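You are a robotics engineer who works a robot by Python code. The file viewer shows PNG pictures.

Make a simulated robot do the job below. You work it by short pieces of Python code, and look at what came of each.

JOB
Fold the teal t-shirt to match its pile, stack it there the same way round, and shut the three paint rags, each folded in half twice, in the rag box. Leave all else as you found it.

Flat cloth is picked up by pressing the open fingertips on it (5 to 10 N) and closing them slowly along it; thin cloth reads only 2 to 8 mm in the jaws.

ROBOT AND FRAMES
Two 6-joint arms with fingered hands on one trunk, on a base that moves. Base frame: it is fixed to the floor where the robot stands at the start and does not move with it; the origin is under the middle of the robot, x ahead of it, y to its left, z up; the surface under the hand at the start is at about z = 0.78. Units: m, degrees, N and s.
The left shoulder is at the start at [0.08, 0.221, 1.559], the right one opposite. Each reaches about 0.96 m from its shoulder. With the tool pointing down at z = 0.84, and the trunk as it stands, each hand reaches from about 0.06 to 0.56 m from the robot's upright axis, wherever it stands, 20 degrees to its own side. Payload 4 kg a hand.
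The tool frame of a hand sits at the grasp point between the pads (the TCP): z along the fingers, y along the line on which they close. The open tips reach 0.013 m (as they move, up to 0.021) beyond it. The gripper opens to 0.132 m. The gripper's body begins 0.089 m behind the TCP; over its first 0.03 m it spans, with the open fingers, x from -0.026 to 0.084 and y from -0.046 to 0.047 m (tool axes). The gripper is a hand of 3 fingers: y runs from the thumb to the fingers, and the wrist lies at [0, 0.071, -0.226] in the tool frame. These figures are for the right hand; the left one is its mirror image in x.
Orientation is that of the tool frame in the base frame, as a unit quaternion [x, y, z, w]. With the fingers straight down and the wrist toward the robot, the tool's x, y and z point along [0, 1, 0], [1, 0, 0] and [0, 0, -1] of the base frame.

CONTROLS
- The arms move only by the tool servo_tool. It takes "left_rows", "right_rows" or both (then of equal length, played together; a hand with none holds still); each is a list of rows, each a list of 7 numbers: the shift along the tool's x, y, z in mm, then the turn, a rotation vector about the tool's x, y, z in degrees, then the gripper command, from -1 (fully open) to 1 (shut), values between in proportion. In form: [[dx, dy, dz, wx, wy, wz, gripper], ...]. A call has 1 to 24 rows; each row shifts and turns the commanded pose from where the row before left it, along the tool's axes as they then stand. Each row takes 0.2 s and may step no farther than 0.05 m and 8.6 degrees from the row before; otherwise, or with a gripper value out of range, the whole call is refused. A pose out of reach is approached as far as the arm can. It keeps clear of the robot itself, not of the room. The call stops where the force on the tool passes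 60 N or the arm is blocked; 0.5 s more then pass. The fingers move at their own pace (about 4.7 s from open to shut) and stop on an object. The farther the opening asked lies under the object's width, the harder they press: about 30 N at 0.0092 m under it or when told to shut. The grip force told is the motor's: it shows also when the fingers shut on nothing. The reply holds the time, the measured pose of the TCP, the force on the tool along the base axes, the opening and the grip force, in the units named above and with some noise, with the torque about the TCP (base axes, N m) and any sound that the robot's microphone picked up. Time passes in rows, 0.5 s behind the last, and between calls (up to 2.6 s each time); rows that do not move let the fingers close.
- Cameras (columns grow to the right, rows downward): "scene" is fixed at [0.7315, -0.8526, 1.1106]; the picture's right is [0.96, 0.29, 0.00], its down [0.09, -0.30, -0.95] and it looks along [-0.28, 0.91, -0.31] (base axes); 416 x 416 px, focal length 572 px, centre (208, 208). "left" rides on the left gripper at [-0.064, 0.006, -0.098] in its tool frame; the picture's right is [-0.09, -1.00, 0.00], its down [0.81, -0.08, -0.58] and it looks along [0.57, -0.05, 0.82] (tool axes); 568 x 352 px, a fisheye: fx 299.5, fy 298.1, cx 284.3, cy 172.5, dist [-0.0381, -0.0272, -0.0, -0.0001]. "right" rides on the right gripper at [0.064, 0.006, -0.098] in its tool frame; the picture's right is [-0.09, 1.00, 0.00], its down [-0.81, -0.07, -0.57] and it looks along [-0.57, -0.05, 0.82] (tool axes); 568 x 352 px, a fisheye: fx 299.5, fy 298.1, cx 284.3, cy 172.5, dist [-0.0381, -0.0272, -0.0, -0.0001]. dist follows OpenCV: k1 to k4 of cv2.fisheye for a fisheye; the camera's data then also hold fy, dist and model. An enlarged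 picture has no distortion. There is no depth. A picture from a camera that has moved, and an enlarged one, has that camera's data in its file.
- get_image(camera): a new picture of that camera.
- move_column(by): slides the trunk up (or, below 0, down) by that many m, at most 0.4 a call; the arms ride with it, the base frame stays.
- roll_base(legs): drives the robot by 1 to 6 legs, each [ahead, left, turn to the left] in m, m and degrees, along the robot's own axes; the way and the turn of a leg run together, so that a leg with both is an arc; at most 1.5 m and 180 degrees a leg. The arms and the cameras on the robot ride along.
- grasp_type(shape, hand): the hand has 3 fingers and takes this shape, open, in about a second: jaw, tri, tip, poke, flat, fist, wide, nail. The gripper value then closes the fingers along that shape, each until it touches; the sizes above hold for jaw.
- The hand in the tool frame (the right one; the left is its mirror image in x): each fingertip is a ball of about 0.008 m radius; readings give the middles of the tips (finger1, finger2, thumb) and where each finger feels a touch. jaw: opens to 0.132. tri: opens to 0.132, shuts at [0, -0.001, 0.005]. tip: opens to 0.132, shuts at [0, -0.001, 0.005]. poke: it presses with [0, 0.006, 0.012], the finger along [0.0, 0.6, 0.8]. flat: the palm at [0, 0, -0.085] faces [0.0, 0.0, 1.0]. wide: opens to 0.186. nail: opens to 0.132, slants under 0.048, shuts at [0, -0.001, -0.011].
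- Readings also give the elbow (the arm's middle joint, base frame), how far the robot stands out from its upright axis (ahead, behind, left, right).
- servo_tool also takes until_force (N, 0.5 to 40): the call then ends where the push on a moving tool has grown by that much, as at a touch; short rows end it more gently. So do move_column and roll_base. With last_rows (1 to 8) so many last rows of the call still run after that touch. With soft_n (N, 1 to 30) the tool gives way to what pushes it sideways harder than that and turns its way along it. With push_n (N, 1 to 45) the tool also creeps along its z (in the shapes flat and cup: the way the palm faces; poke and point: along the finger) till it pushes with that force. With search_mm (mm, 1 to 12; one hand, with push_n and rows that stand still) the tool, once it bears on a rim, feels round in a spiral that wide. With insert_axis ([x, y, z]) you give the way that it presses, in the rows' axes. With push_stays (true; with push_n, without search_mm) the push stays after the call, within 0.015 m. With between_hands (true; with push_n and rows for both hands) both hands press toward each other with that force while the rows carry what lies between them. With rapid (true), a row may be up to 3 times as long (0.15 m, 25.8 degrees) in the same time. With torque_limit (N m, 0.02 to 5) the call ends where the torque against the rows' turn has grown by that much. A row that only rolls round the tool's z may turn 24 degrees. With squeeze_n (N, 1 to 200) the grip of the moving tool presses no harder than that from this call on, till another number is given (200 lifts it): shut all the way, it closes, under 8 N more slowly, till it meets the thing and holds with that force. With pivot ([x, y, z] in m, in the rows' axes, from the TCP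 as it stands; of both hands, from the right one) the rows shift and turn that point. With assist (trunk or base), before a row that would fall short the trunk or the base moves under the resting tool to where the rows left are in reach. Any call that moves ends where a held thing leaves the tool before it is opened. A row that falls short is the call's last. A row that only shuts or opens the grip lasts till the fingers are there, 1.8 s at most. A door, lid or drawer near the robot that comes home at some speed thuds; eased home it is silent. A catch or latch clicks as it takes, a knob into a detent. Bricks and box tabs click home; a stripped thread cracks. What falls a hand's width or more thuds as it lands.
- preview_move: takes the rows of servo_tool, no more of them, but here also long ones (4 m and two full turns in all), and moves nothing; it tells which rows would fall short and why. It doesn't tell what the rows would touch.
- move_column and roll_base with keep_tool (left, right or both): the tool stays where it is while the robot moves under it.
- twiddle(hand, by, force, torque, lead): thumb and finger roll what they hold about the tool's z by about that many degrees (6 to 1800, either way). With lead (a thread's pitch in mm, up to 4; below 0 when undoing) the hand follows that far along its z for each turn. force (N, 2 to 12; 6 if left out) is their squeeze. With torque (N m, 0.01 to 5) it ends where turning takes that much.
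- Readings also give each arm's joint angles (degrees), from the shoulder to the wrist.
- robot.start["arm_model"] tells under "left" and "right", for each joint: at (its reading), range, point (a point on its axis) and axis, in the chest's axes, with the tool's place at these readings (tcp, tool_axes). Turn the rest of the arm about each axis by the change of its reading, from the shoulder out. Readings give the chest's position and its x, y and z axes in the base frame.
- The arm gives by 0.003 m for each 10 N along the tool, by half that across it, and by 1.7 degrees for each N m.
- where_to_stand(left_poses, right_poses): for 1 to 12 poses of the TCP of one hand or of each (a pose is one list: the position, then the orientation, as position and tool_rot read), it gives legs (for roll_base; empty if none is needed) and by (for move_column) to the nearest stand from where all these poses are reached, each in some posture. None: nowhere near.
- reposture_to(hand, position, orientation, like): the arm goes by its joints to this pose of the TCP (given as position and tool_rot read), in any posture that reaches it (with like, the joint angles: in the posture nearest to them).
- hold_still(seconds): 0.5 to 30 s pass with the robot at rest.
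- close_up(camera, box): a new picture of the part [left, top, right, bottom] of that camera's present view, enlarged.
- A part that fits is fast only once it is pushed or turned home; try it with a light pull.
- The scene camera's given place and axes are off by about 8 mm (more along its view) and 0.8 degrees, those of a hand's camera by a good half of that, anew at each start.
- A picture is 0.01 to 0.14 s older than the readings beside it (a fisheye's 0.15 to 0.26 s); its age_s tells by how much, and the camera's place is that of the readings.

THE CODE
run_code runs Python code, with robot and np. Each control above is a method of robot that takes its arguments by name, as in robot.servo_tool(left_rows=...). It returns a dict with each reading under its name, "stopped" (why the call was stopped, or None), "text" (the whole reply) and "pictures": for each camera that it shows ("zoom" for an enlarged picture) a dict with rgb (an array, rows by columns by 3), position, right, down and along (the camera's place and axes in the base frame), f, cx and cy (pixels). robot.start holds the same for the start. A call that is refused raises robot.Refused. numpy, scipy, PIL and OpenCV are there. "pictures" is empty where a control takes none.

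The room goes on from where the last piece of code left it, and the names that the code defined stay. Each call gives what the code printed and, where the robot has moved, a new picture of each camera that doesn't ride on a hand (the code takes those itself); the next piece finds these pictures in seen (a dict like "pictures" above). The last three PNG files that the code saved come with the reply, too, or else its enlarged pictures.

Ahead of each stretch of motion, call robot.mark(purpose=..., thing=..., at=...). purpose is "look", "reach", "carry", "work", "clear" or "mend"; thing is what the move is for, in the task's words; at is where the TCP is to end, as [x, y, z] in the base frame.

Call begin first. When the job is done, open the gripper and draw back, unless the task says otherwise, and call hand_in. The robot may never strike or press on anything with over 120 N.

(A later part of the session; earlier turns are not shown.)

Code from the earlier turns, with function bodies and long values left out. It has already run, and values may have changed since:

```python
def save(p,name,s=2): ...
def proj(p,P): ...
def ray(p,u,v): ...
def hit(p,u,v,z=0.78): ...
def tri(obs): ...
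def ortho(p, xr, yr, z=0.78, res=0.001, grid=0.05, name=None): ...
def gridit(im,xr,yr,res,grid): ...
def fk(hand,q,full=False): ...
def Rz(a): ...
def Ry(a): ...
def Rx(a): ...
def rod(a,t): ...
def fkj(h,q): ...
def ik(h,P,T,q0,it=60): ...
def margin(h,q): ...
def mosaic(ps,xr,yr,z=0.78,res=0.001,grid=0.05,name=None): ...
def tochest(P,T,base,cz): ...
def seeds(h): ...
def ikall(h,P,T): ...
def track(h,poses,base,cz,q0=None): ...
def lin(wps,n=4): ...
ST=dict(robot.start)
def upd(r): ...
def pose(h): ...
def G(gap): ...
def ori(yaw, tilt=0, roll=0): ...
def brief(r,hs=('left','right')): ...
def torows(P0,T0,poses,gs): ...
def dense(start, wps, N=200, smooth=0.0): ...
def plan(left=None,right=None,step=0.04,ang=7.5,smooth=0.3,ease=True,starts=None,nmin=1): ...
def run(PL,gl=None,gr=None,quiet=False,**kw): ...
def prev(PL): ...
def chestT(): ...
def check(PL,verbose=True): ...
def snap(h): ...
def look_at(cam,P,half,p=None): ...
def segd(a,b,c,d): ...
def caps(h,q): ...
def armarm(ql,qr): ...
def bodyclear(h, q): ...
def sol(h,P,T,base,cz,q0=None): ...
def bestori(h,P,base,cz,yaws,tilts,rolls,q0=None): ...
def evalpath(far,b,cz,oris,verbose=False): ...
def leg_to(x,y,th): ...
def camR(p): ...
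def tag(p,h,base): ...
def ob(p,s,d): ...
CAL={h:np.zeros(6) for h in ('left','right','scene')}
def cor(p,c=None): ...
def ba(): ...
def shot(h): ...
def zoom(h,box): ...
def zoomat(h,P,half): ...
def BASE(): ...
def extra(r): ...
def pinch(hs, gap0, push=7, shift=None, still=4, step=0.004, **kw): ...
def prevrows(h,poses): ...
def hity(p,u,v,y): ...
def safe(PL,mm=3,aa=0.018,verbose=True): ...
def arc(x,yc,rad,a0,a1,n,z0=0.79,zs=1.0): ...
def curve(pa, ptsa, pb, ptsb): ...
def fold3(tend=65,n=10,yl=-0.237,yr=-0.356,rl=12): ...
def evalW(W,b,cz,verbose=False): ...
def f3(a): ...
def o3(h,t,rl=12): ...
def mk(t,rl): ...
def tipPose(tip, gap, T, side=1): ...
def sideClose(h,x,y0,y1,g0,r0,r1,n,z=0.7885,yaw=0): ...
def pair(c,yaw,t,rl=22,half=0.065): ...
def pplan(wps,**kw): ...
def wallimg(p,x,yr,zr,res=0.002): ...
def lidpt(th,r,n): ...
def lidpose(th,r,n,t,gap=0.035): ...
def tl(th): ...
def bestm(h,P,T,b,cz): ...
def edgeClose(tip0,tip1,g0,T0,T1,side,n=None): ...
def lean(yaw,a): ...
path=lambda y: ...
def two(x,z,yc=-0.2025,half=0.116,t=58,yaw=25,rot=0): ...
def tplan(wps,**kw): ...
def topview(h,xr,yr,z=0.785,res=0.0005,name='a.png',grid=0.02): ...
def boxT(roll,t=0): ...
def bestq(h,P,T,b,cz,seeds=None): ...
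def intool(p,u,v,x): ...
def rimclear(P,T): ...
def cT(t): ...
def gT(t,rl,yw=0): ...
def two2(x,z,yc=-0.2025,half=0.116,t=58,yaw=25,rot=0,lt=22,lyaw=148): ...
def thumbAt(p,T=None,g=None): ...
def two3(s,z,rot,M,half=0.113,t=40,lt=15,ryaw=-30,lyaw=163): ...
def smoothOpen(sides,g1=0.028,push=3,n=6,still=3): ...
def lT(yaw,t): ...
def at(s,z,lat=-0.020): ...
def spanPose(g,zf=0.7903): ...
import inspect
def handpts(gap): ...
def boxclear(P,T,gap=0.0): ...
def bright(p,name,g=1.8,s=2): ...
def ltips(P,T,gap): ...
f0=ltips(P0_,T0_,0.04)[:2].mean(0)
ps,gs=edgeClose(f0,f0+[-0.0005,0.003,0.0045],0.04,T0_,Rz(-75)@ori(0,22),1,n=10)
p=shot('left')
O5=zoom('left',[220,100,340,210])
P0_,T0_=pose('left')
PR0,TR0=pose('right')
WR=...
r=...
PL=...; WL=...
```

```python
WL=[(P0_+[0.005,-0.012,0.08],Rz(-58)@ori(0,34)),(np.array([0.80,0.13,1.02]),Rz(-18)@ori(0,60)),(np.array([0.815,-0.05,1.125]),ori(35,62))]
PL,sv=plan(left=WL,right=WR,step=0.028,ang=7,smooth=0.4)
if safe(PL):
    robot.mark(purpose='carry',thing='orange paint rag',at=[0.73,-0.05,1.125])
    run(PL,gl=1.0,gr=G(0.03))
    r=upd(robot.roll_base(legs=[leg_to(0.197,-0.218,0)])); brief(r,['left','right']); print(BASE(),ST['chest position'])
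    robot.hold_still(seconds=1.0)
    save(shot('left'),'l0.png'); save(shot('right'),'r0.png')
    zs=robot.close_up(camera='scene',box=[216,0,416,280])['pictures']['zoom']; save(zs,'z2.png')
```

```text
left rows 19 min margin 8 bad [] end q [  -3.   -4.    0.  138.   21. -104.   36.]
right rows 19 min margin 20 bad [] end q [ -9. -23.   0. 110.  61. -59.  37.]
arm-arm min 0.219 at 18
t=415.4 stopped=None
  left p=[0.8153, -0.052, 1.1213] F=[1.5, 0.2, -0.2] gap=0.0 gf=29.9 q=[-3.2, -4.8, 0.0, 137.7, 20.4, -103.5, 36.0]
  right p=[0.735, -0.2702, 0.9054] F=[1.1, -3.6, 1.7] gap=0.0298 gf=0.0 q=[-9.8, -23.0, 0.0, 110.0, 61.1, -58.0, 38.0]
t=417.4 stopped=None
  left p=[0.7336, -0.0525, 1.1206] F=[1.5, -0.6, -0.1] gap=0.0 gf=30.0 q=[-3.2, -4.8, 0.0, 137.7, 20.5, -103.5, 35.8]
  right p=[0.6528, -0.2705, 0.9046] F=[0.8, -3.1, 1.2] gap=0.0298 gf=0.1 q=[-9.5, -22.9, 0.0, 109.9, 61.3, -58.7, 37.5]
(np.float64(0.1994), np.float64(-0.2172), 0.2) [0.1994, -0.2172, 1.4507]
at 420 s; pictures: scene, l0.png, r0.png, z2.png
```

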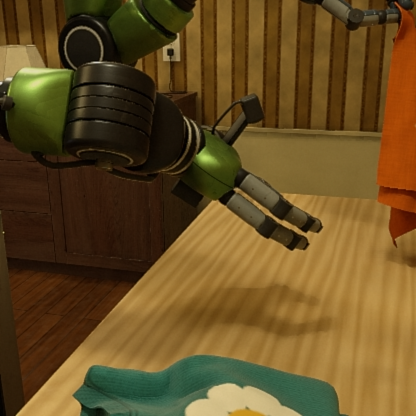

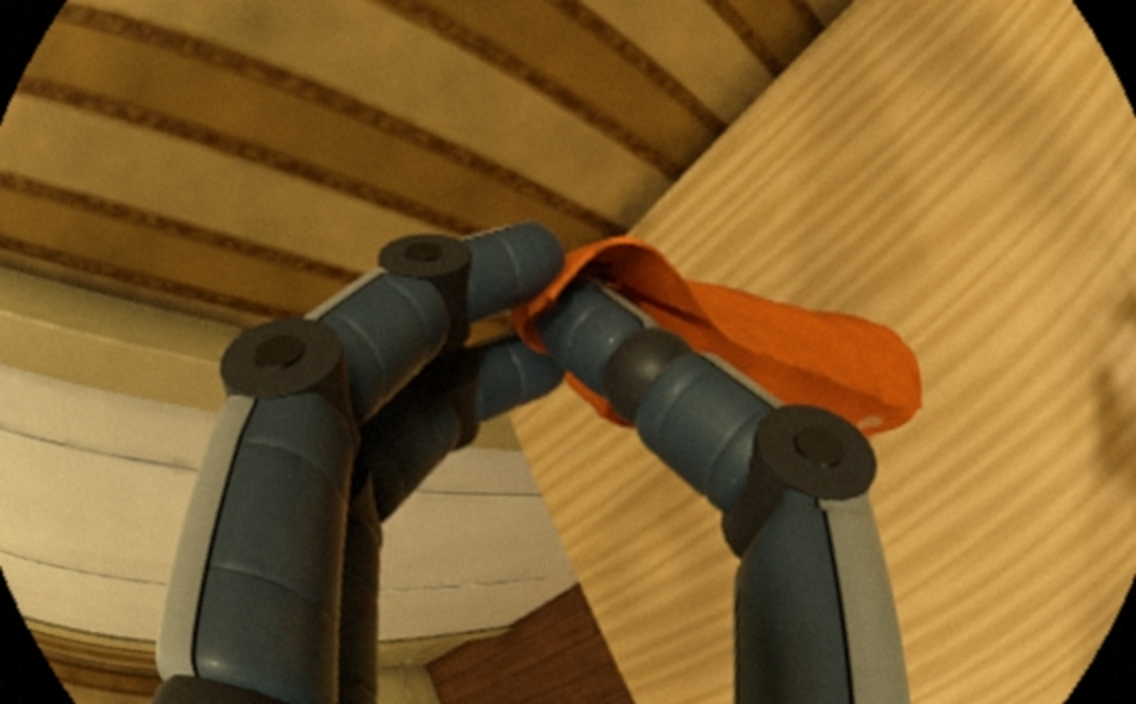

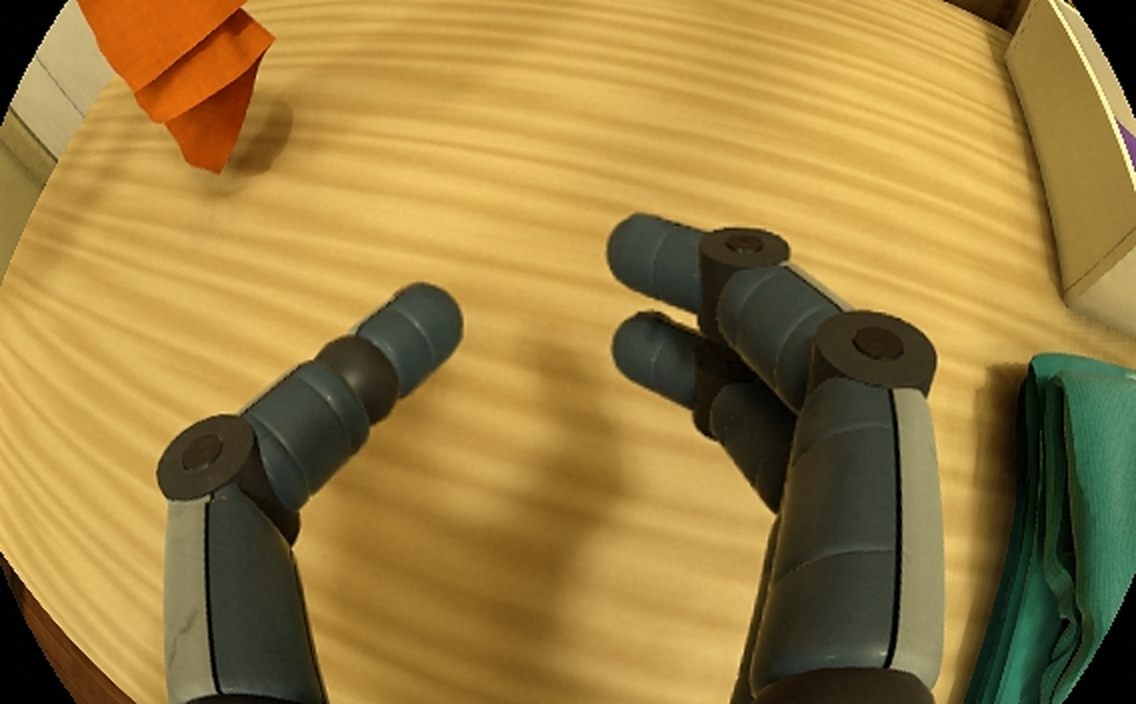

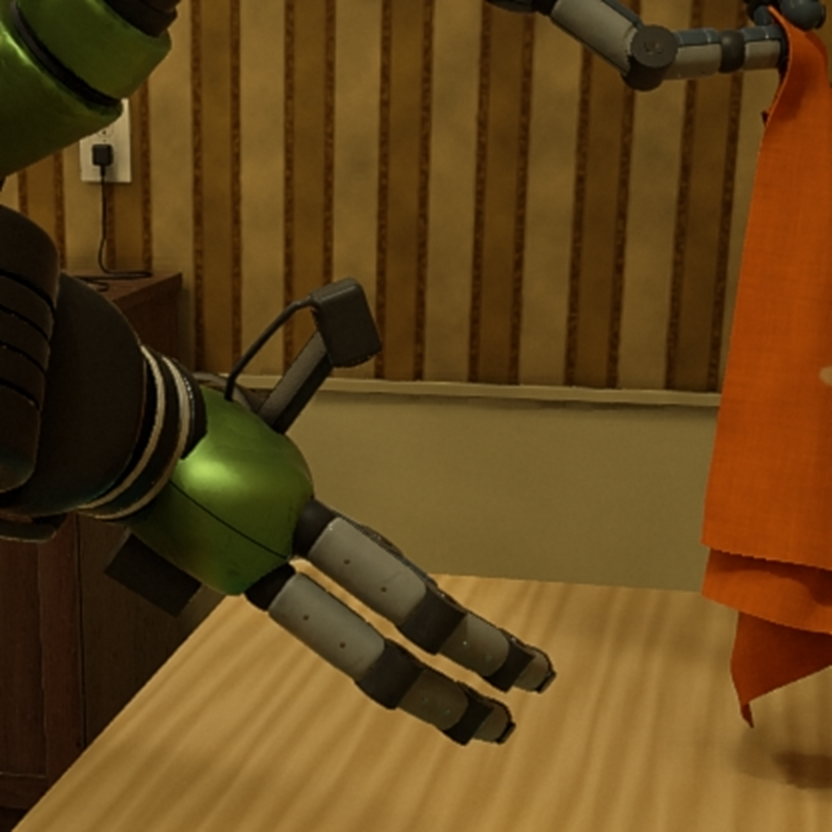

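```python
R1=zoom('right',[15,0,165,110]); save(R1,'z1.png')
S1=robot.close_up(camera='scene',box=[336,160,416,260])['pictures']['zoom']; save(S1,'z2.png')
L1=zoom('left',[250,90,480,240]); save(L1,'z3.png')
print(CAL.keys()); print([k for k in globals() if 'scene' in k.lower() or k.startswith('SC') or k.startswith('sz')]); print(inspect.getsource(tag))
```

```text
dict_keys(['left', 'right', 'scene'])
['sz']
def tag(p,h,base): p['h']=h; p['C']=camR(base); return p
at 423 s; pictures: z1.png, z2.png, z3.png
```

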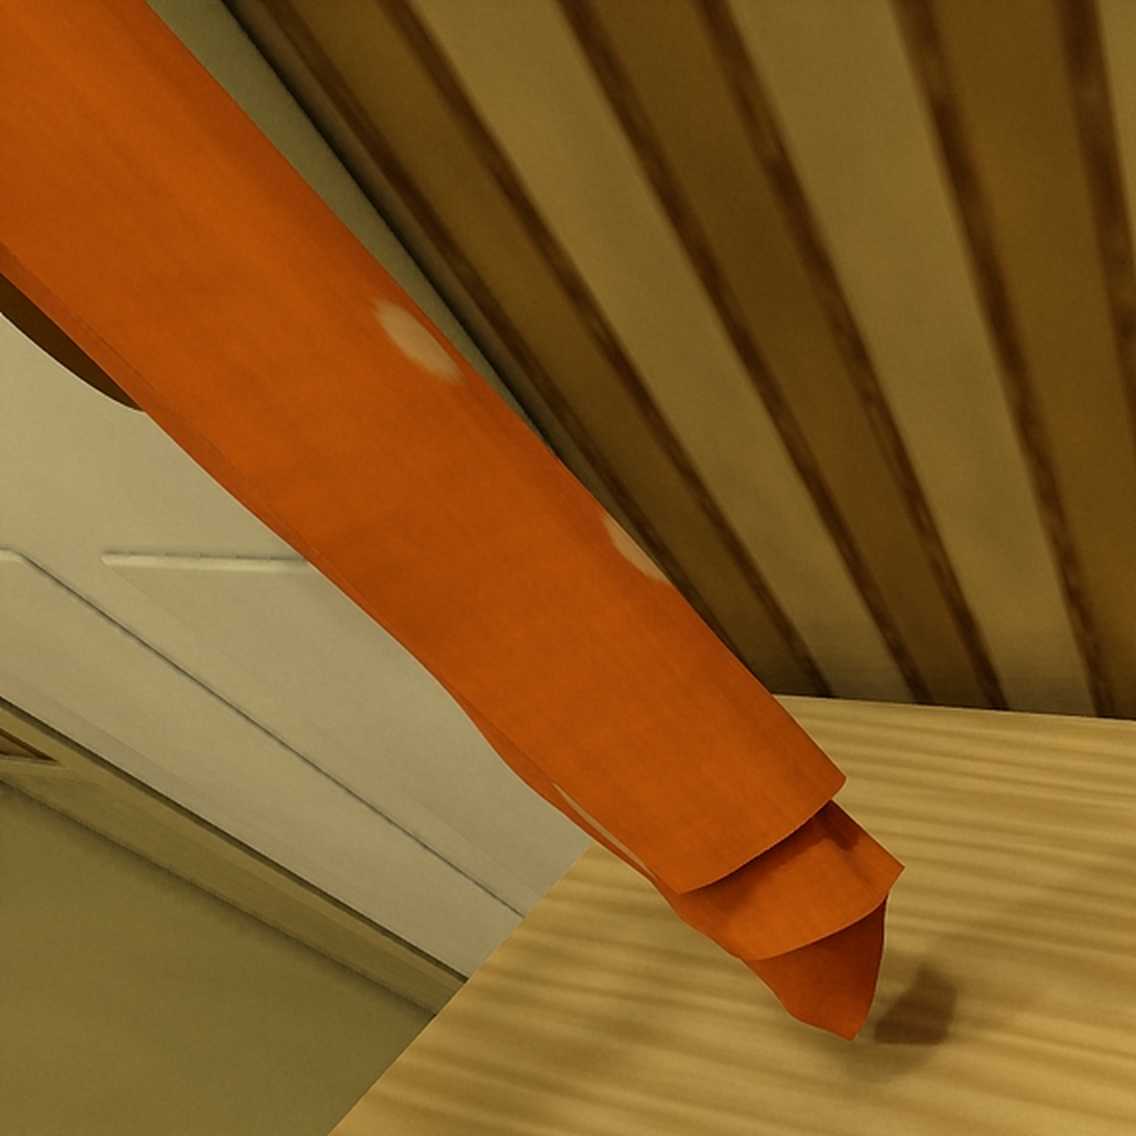

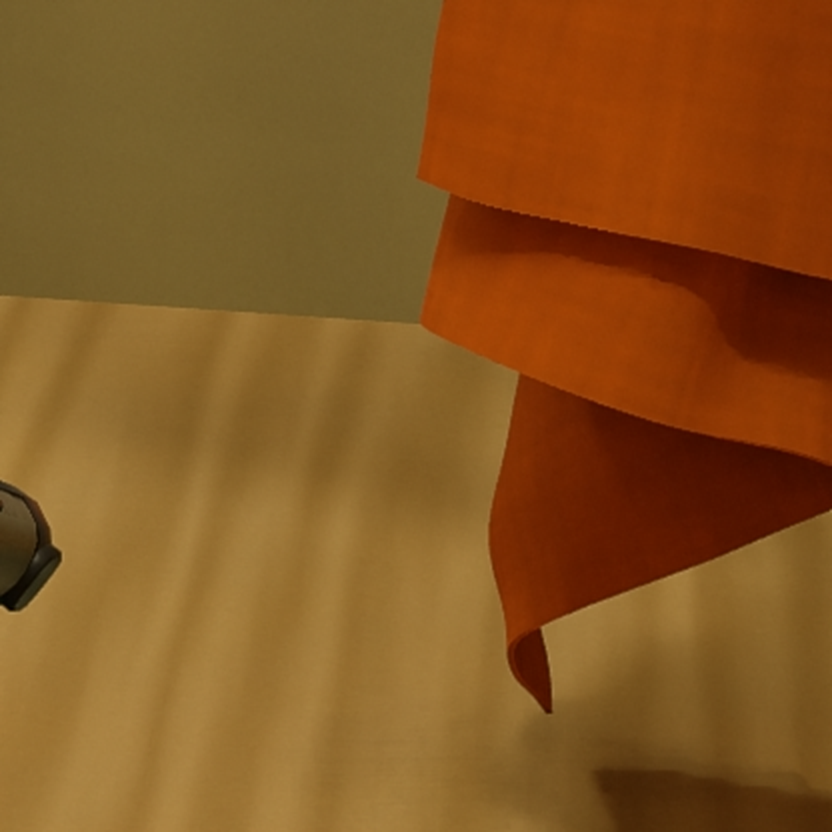

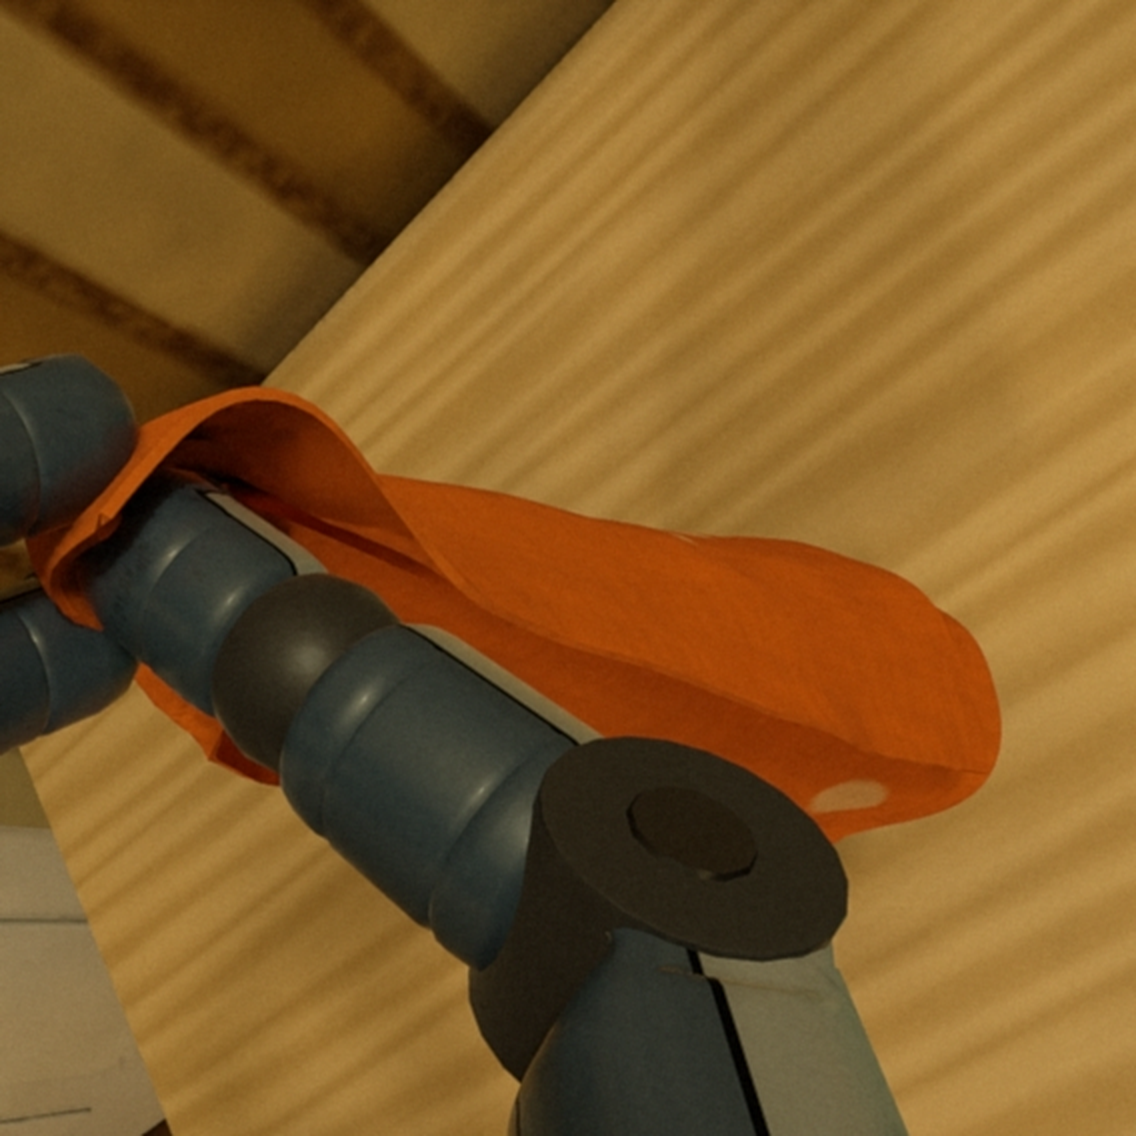

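```python
S1=zoom('scene',[336,160,416,260]); 
X,e=tri([(R1,677/2,893/2),(S1,417/2,178/2)]); print('F',X.round(4),e)
X,e=tri([(R1,677/2,893/2),(S1,417/2,178/2),(L1,989/2,773/2)]); print('F3',X.round(4),e); Fc=X
X,e=tri([(R1,852/2,1040/2),(S1,550/2,713/2)]); print('bottom',X.round(4),e)
print('flap hem'); curve(S1,[(450/2,193/2),(520/2,212/2),(620/2,232/2),(720/2,252/2),(825/2,278/2)],R1,[(u/2,v/2) for u,v in [(677,893),(720,880),(770,848),(810,818),(846,782)]])
print('2nd fold hem'); curve(S1,[(421/2,324/2),(470/2,350/2),(560/2,390/2),(680/2,428/2),(825/2,464/2)],R1,[(u/2,v/2) for u,v in [(715,942),(750,960),(790,951),(850,925),(885,897),(903,867)]])
print('2nd fold from left cam'); 
print(pose('left')[0], np.linalg.norm(Fc-pose('left')[0]))
for u,v in [(989,773),(999,720),(985,660),(945,612),(940,808),(880,826)]: print(hit(L1,u/2,v/2,0.875).round(3),hit(L1,u/2,v/2,0.85).round(3))
```

```text
F [ 0.715  -0.0829  0.9066] [0.000968966371912068, 0.0009689663719119558]
F3 [ 0.7148 -0.0819  0.9062] [0.0012428262945700362, 0.0008280867861860804, 0.0007019317122330239]
bottom [ 0.7448 -0.0295  0.798 ] [0.003475979236477526, 0.0034759792364776367]
flap hem
[ 0.72   -0.0723  0.9014] 0.0008
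[ 0.7309 -0.0799  0.9004] 0.0001
[ 0.7464 -0.0879  0.9004] 0.0001
[ 0.7617 -0.0884  0.8982] 0.0
[ 0.7781 -0.0799  0.8926] 0.0001
2nd fold hem
[ 0.7173 -0.078   0.8807] 0.0011
[ 0.7249 -0.0623  0.8717] 0.0007
[ 0.7394 -0.0761  0.8697] 0.0001
[ 0.7582 -0.0868  0.868 ] 0.0001
[ 0.7809 -0.0824  0.8626] 0.0001
2nd fold from left cam
[ 0.7336 -0.0525  1.1206] 0.21720568013066385
[ 0.719 -0.08   0.875] [ 0.723 -0.078  0.85 ]
[ 0.727 -0.089  0.875] [ 0.732 -0.088  0.85 ]
[ 0.74  -0.095  0.875] [ 0.745 -0.094  0.85 ]
[ 0.754 -0.096  0.875] [ 0.76  -0.095  0.85 ]
[ 0.718 -0.067  0.875] [ 0.722 -0.065  0.85 ]
[ 0.721 -0.054  0.875] [ 0.725 -0.051  0.85 ]
at 423 s; pictures: 910_zoom.png
```

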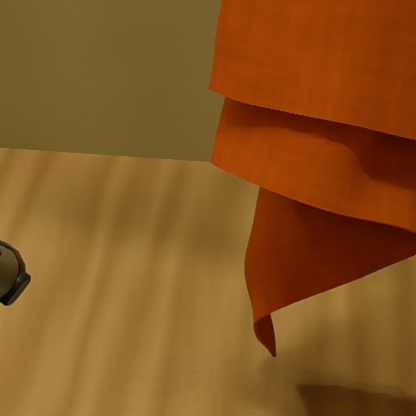

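```python
gR=0.032
for az,t in [(10,68),(20,68),(15,62)]:
    TRr=Rz(az)@ori(-90,t)
    W=[tipPose([0.700,-0.135,0.886],gR,TRr,-1),tipPose([0.724,-0.10,0.884],gR,TRr,-1),tipPose([0.727,-0.060,0.884],gR,TRr,-1),tipPose([0.724,-0.062,0.915],gR,TRr,-1)]
    PL,sv=plan(right=W,step=0.015,ang=6,smooth=0.3); print(az,t,safe(PL))
```

```text
right rows 17 min margin 38 bad [] end q [-44.  -3.   0.  87.  37. -13.  66.]
arm-arm min 0.106 at 16
10 68 True
right rows 17 min margin 39 bad [] end q [-37.  -3.   0.  87.  64. -27.  35.]
arm-arm min 0.107 at 16
20 68 True
right rows 17 min margin 38 bad [] end q [-40.  -3.   0.  90.  43. -26.  62.]
arm-arm min 0.093 at 16
15 62 True
at 423 s; pictures: scene
```

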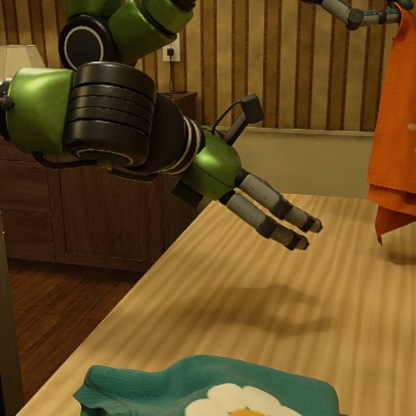

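```python
TRr=Rz(17)@ori(-90,66)
W=[tipPose([0.700,-0.135,0.886],gR,TRr,-1)]
PL,sv=plan(right=W,step=0.022,ang=6,smooth=0.3)
if safe(PL):
    robot.mark(purpose='reach',thing='orange paint rag',at=[float(v) for v in W[0][0]])
    run(PL,gr=G(gR))
    def leftedge():
        s=robot.get_image(camera='scene')['pictures']['scene']['rgb'].astype(int)
        m=(s[...,0]>1.9*s[...,1])&(s[...,0]>100); 
        return [int(np.argmax(m[v,330:]))+330 for v in (150,170)]
    for i in range(5):
        upd(robot.hold_still(seconds=0.5)); print(ST['time'],leftedge())
    pr=shot('right'); save(pr,'r0.png')
    R1=zoomat('right',[0.73,-0.08,0.895],70); save(R1,'z1.png')
    S1=zoom('scene',[326,150,416,250]); save(S1,'z2.png')
```

```text
right rows 7 min margin 39 bad [] end q [-31. -11.   0.  91.  70. -29.  28.]
arm-arm min 0.165 at 6
t=424.9 stopped=None
  right p=[0.7021, -0.1593, 0.8877] F=[1.2, -3.9, 1.6] gap=0.0313 gf=0.0 q=[-31.4, -11.8, 0.0, 92.0, 69.8, -28.4, 28.9]
425.4 [372, 369]
426.0 [373, 370]
426.5 [372, 368]
427.0 [372, 368]
427.6 [373, 369]
at 428 s; pictures: scene, r0.png, z1.png, z2.png
```

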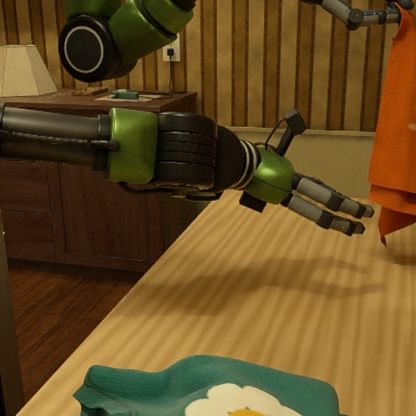

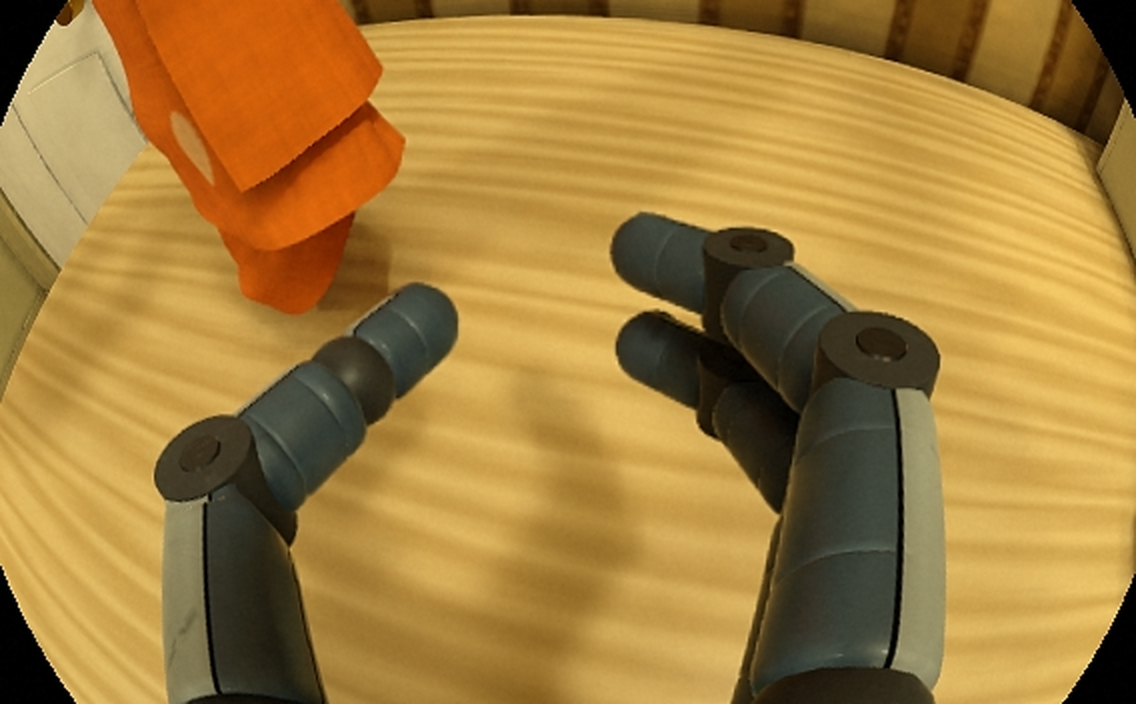

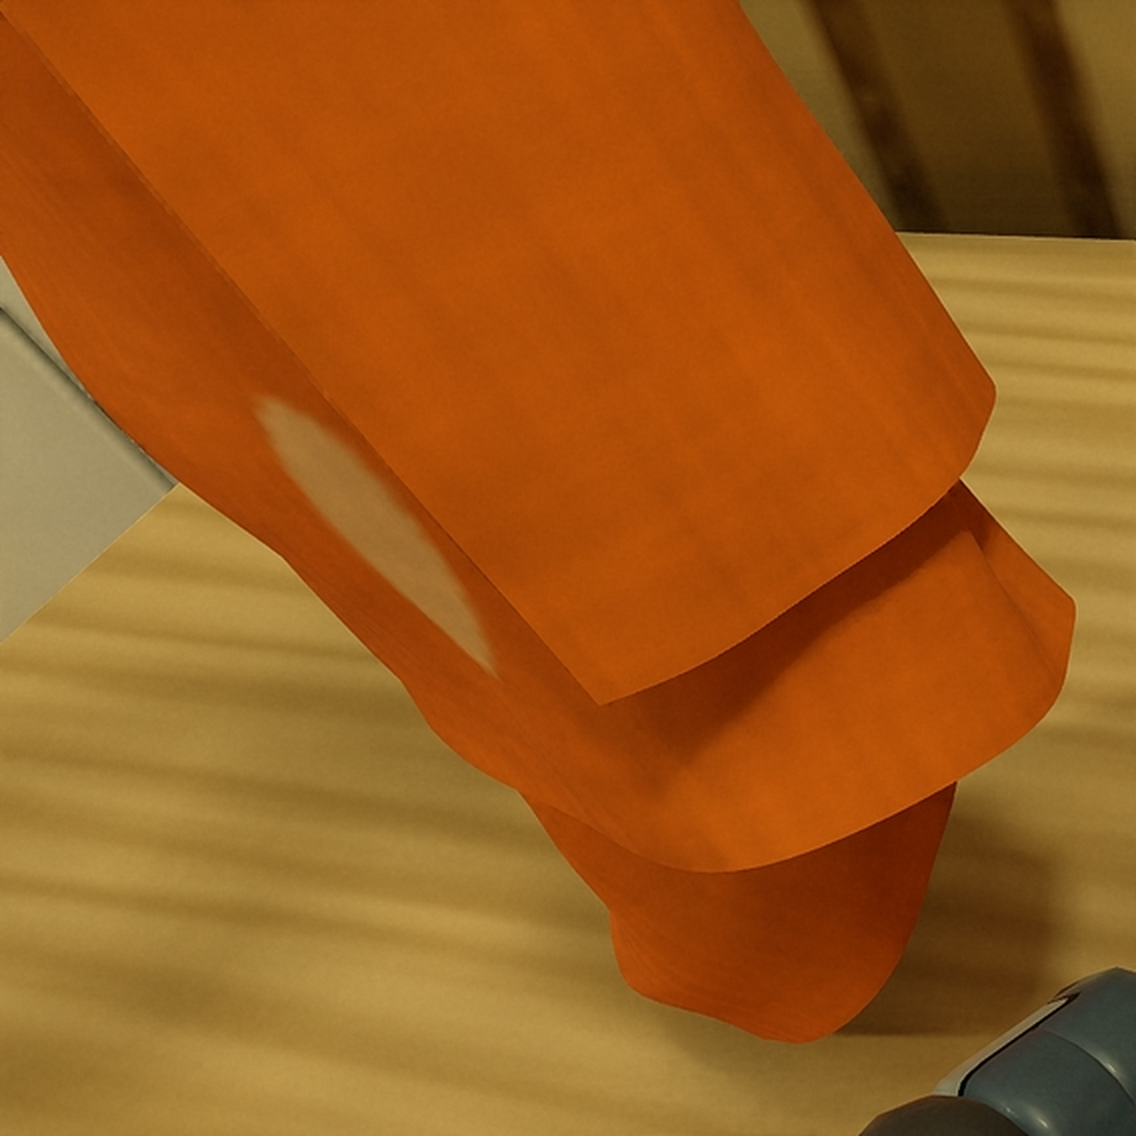

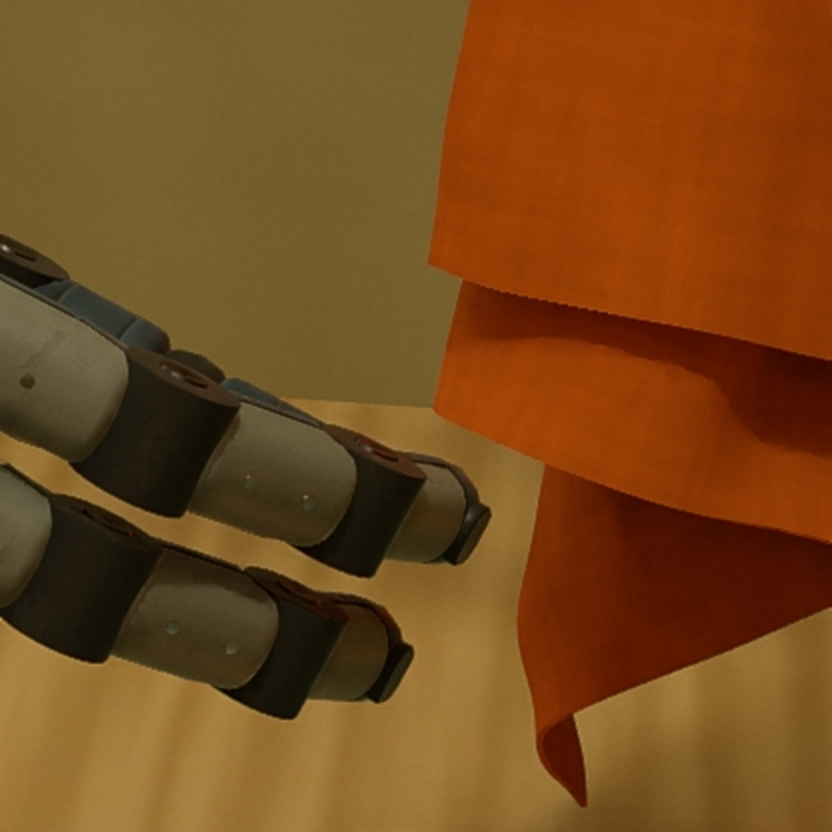

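```python
Fc,e=tri([(R1,604/2,706/2),(S1,429/2,263/2)]); print(Fc.round(4),e)
curve(S1,[(436/2,410/2),(490/2,440/2),(560/2,473/2)],R1,[(u/2,v/2) for u,v in [(600,835),(660,865),(720,872),(800,855),(900,815),(1000,755),(1060,700)]])
W=[tipPose(Fc+[0.006,-0.022,-0.021],gR,TRr,-1),tipPose(Fc+[0.011,0.004,-0.020],gR,TRr,-1),tipPose(Fc+[0.011,0.020,-0.018],gR,TRr,-1)]
PL,sv=plan(right=W,step=0.009,ang=6,smooth=0.3)
if safe(PL):
    robot.mark(purpose='reach',thing='orange paint rag',at=[float(v) for v in W[-1][0]])
    run(PL,gr=G(gR))
    pr=shot('right'); save(pr,'r0.png')
    R2=zoom('right',[150,70,330,210]); save(R2,'z1.png')
    S2=zoom('scene',[326,150,416,250]); save(S2,'z2.png')
```

```text
[ 0.7166 -0.0815  0.9054] [0.0003500163317486799, 0.00035001633174856425]
[ 0.7193 -0.075   0.8787] 0.0003
[ 0.7281 -0.0843  0.8769] 0.0
[ 0.7397 -0.0277  0.8545] 0.0
right rows 11 min margin 55 bad [] end q [-39.  -1.   0.  82.  65. -22.  36.]
arm-arm min 0.124 at 10
t=430.1 stopped=None
  right p=[0.7314, -0.0849, 0.8897] F=[1.2, -3.6, 1.4] gap=0.0313 gf=0.0 q=[-39.0, -1.8, 0.0, 82.5, 64.7, -21.7, 36.4]
at 431 s; pictures: scene, r0.png, z1.png, z2.png
```

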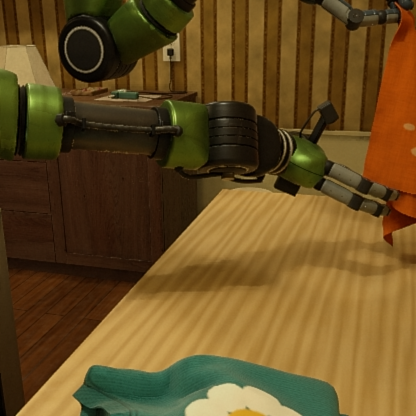

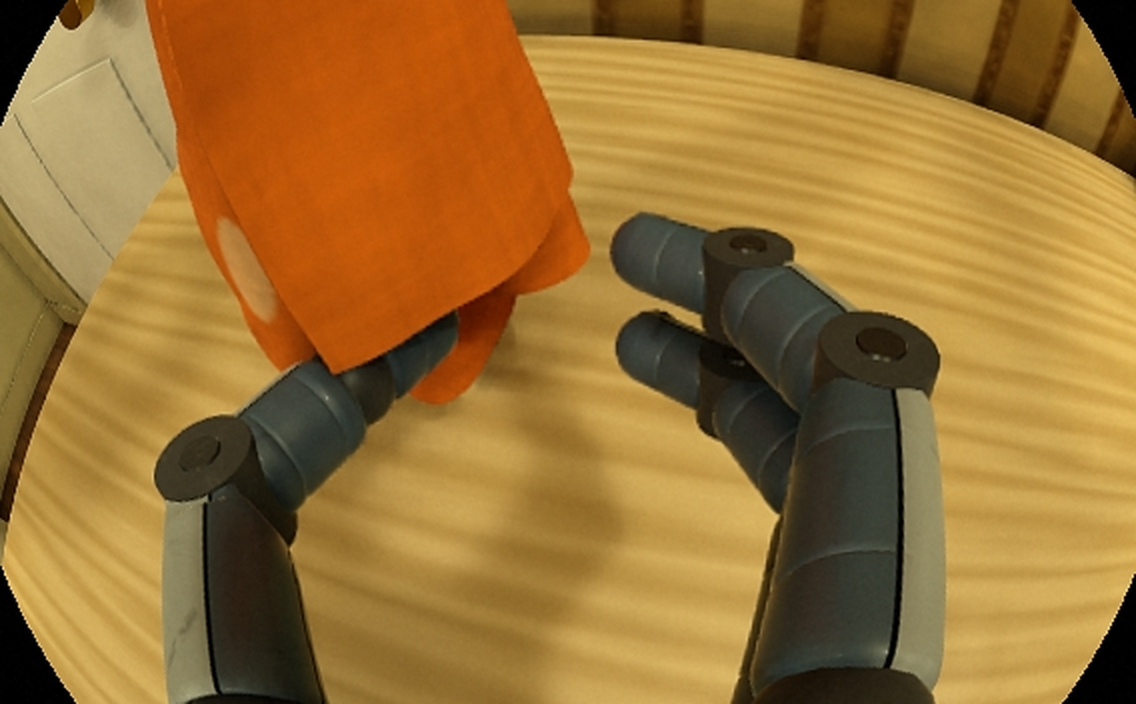

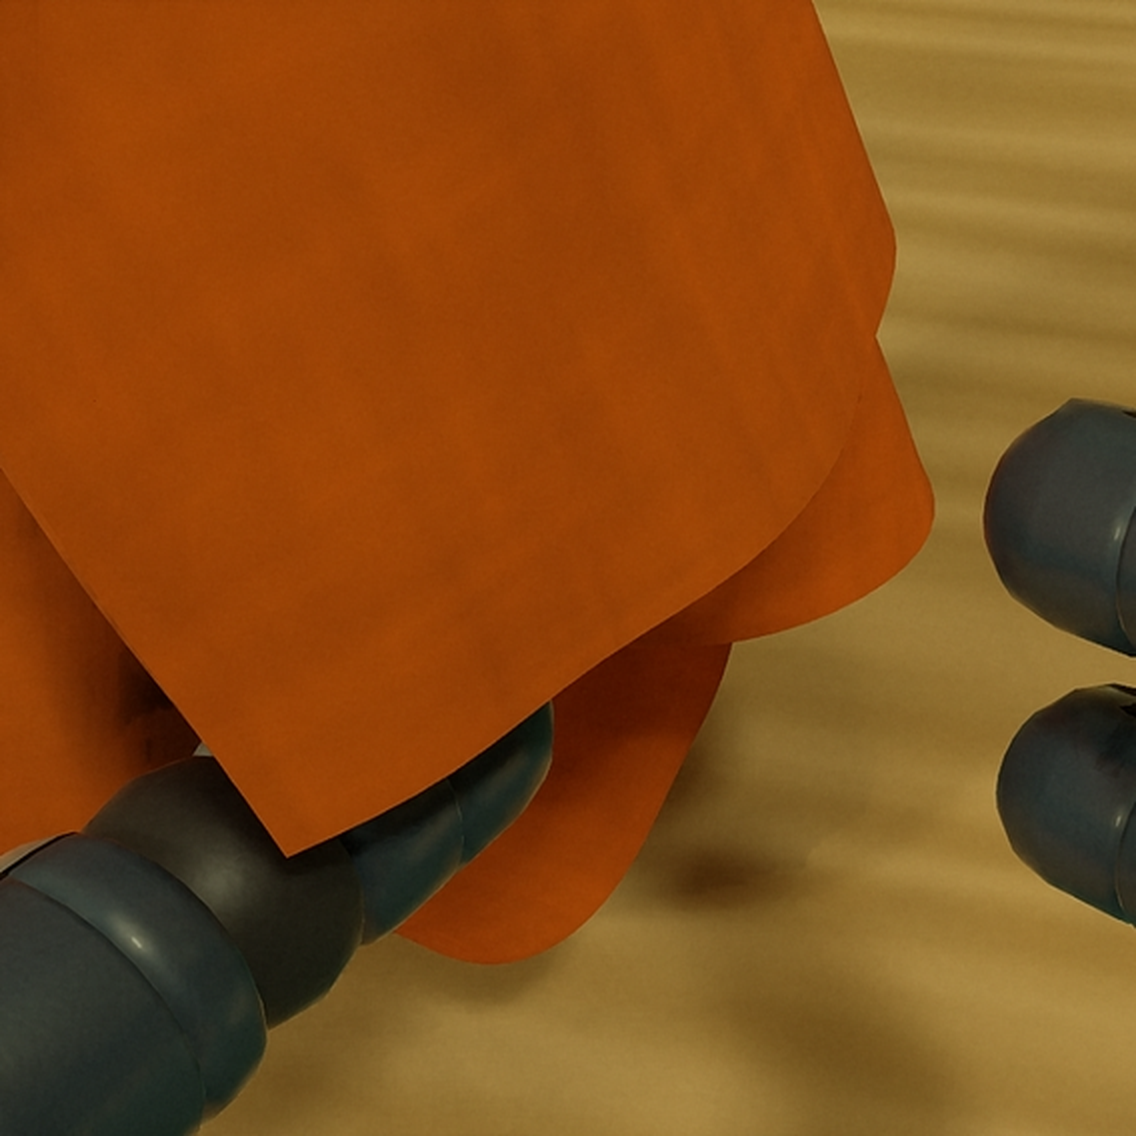

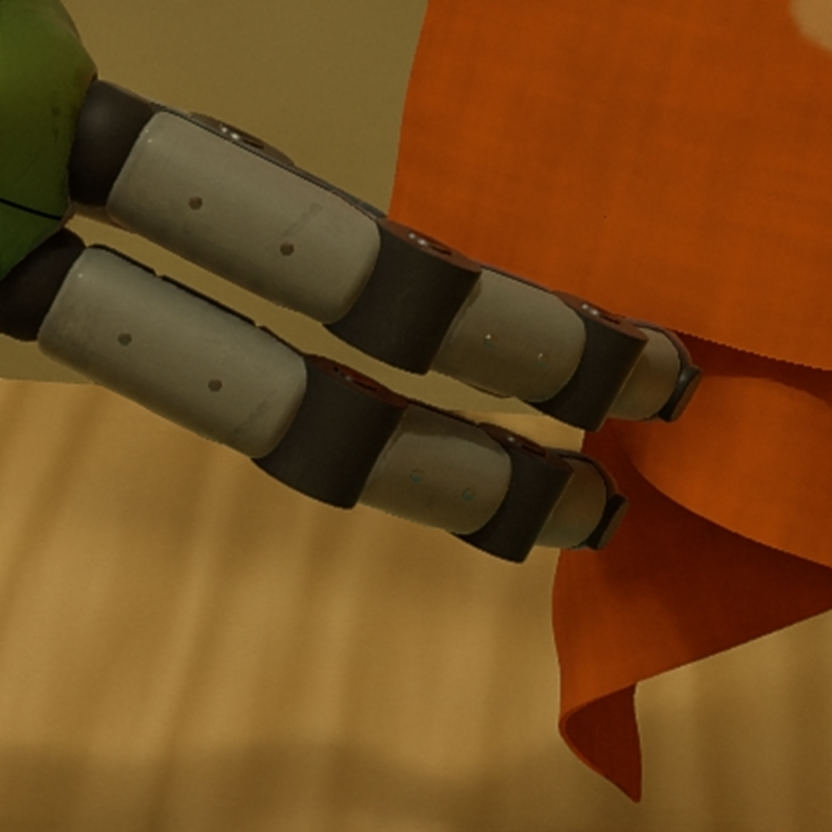

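```python
PR,TRm=pose('right'); th=PR+TRm@np.array([0,-(gR/2+0.008),0.004]); print('thumb',th.round(4))
for (u,v),z in [((286,857),0.9054),((450,778),0.903),((600,665),0.901),((780,535),0.899),((860,400),0.897),((895,250),0.893)]:
    print(hit(R2,u/2,v/2,z).round(4))
print('vertical hem'); curve(S2,[(392/2,210/2),(405/2,110/2),(425/2,5/2)],pr,[(u/2,v/2) for u,v in [(332,373),(270,280),(215,180),(180,90),(160,0)]])
print('inner', [hit(pr,u/2,v/2,0.879).round(4) for u,v in [(282,370),(305,360),(518,293),(590,255)]])
```

```text
thumb [ 0.7278 -0.0609  0.8882]
[ 0.7092 -0.0639  0.9054]
[ 0.7175 -0.0703  0.903 ]
[ 0.7286 -0.0758  0.901 ]
[ 0.7426 -0.0837  0.899 ]
[ 0.7576 -0.0853  0.897 ]
[ 0.778  -0.0827  0.893 ]
vertical hem
[ 0.7091 -0.0535  0.9063] 0.0
[ 0.7102 -0.0534  0.9236] 0.0001
[ 0.712  -0.0532  0.9413] 0.0001
inner [array([ 0.7154, -0.023 ,  0.879 ]), array([ 0.7194, -0.0283,  0.879 ]), array([ 0.7472, -0.0746,  0.879 ]), array([ 0.7612, -0.0883,  0.879 ])]
at 431 s; pictures: none, as the robot has not moved
```

```python
TR2=Rz(5)@ori(-90,60)
W=[tipPose([0.725,-0.051,0.889],gR,TR2,-1),tipPose([0.722,-0.052,0.914],gR,TR2,-1)]
PL,sv=plan(right=W,step=0.006,ang=3.5,smooth=0.2)
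if safe(PL):
    robot.mark(purpose='reach',thing='orange paint rag',at=[float(v) for v in W[-1][0]])
    run(PL,gr=G(gR))
    pr=shot('right'); save(pr,'r0.png')
    R2=zoom('right',[150,70,330,210]); save(R2,'z1.png')
    S2=zoom('scene',[326,130,416,230]); save(S2,'z2.png')
```

```text
right rows 9 min margin 58 bad [] end q [-47.  -0.   0.  89.   7. -21. 103.]
arm-arm min 0.082 at 8
t=433.5 stopped=None
  right p=[0.7205, -0.0761, 0.9155] F=[1.5, -3.3, 0.5] gap=0.0313 gf=0.0 q=[-47.2, -0.7, 0.0, 89.2, 4.6, -21.1, 105.2]
at 434 s; pictures: scene, r0.png, z1.png, z2.png
```

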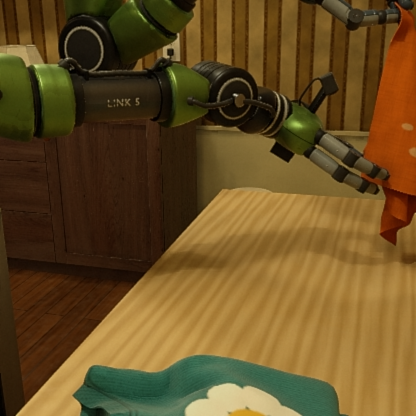

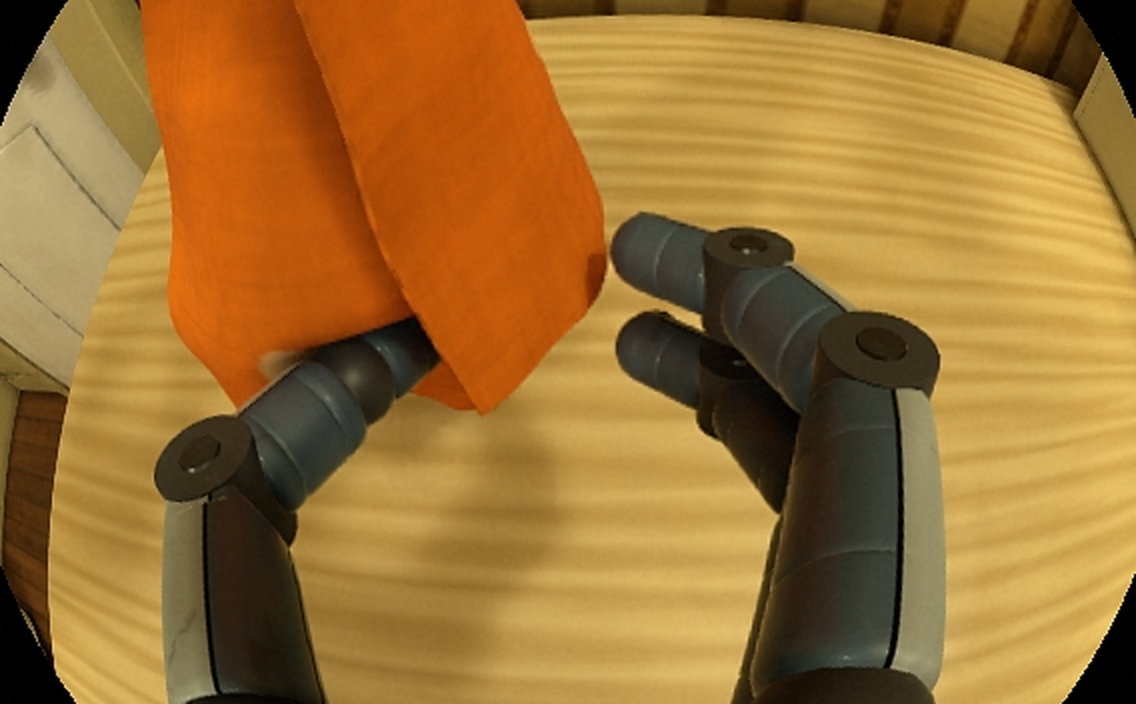

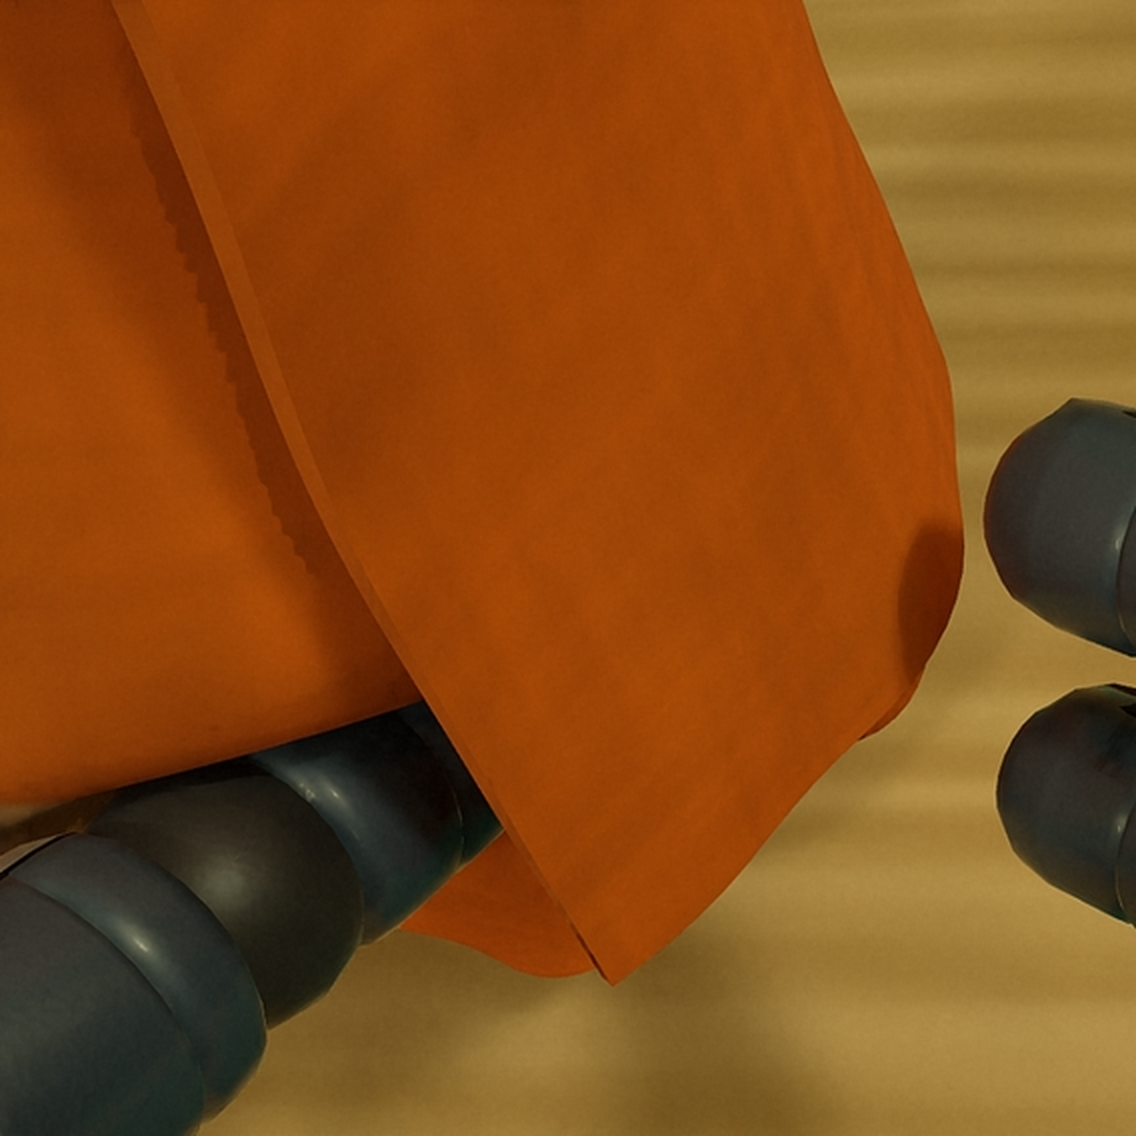

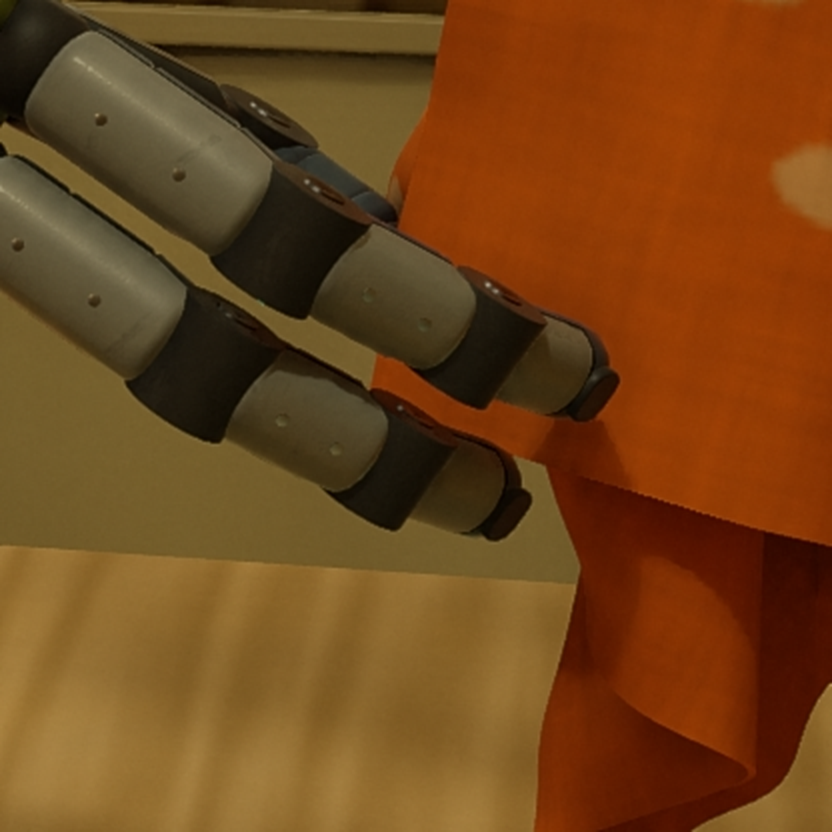

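```python
Fc,e=tri([(R2,613/2,986/2),(S2,372/2,387/2)]); print(Fc.round(4),e)
PR,TRm=pose('right'); print('in tool',(TRm.T@(Fc-PR)).round(4))
hb=curve(S2,[(470/2,430/2),(550/2,465/2),(700/2,510/2)],R2,[(u/2,v/2) for u,v in [(613,986),(720,895),(800,795),(870,730),(930,660),(962,560)]])
hv=curve(S2,[(400/2,215/2),(430/2,100/2)],R2,[(u/2,v/2) for u,v in [(613,986),(500,820),(400,660),(310,490),(230,280),(120,0)]])
for X in hb+hv: print((TRm.T@(X-PR)).round(4))
```

```text
[ 0.706  -0.0645  0.907 ] [0.00043958496435663174, 0.0004395849643569299]
in tool [-0.014  -0.0129 -0.0074]
[ 0.7227 -0.0778  0.9044] 0.0
[ 0.7356 -0.0867  0.902 ] 0.0
[ 0.755  -0.0881  0.8939] 0.0046
[ 0.7089 -0.062   0.9358] 0.0001
[ 0.7122 -0.0606  0.9548] 0.0
[-0.0086  0.0018  0.0073]
[-0.0047  0.0119  0.019 ]
[-0.0021  0.0149  0.0397]
[ 0.0125 -0.015  -0.0191]
[ 0.0306 -0.016  -0.0257]
at 434 s; pictures: none, as the robot has not moved
```

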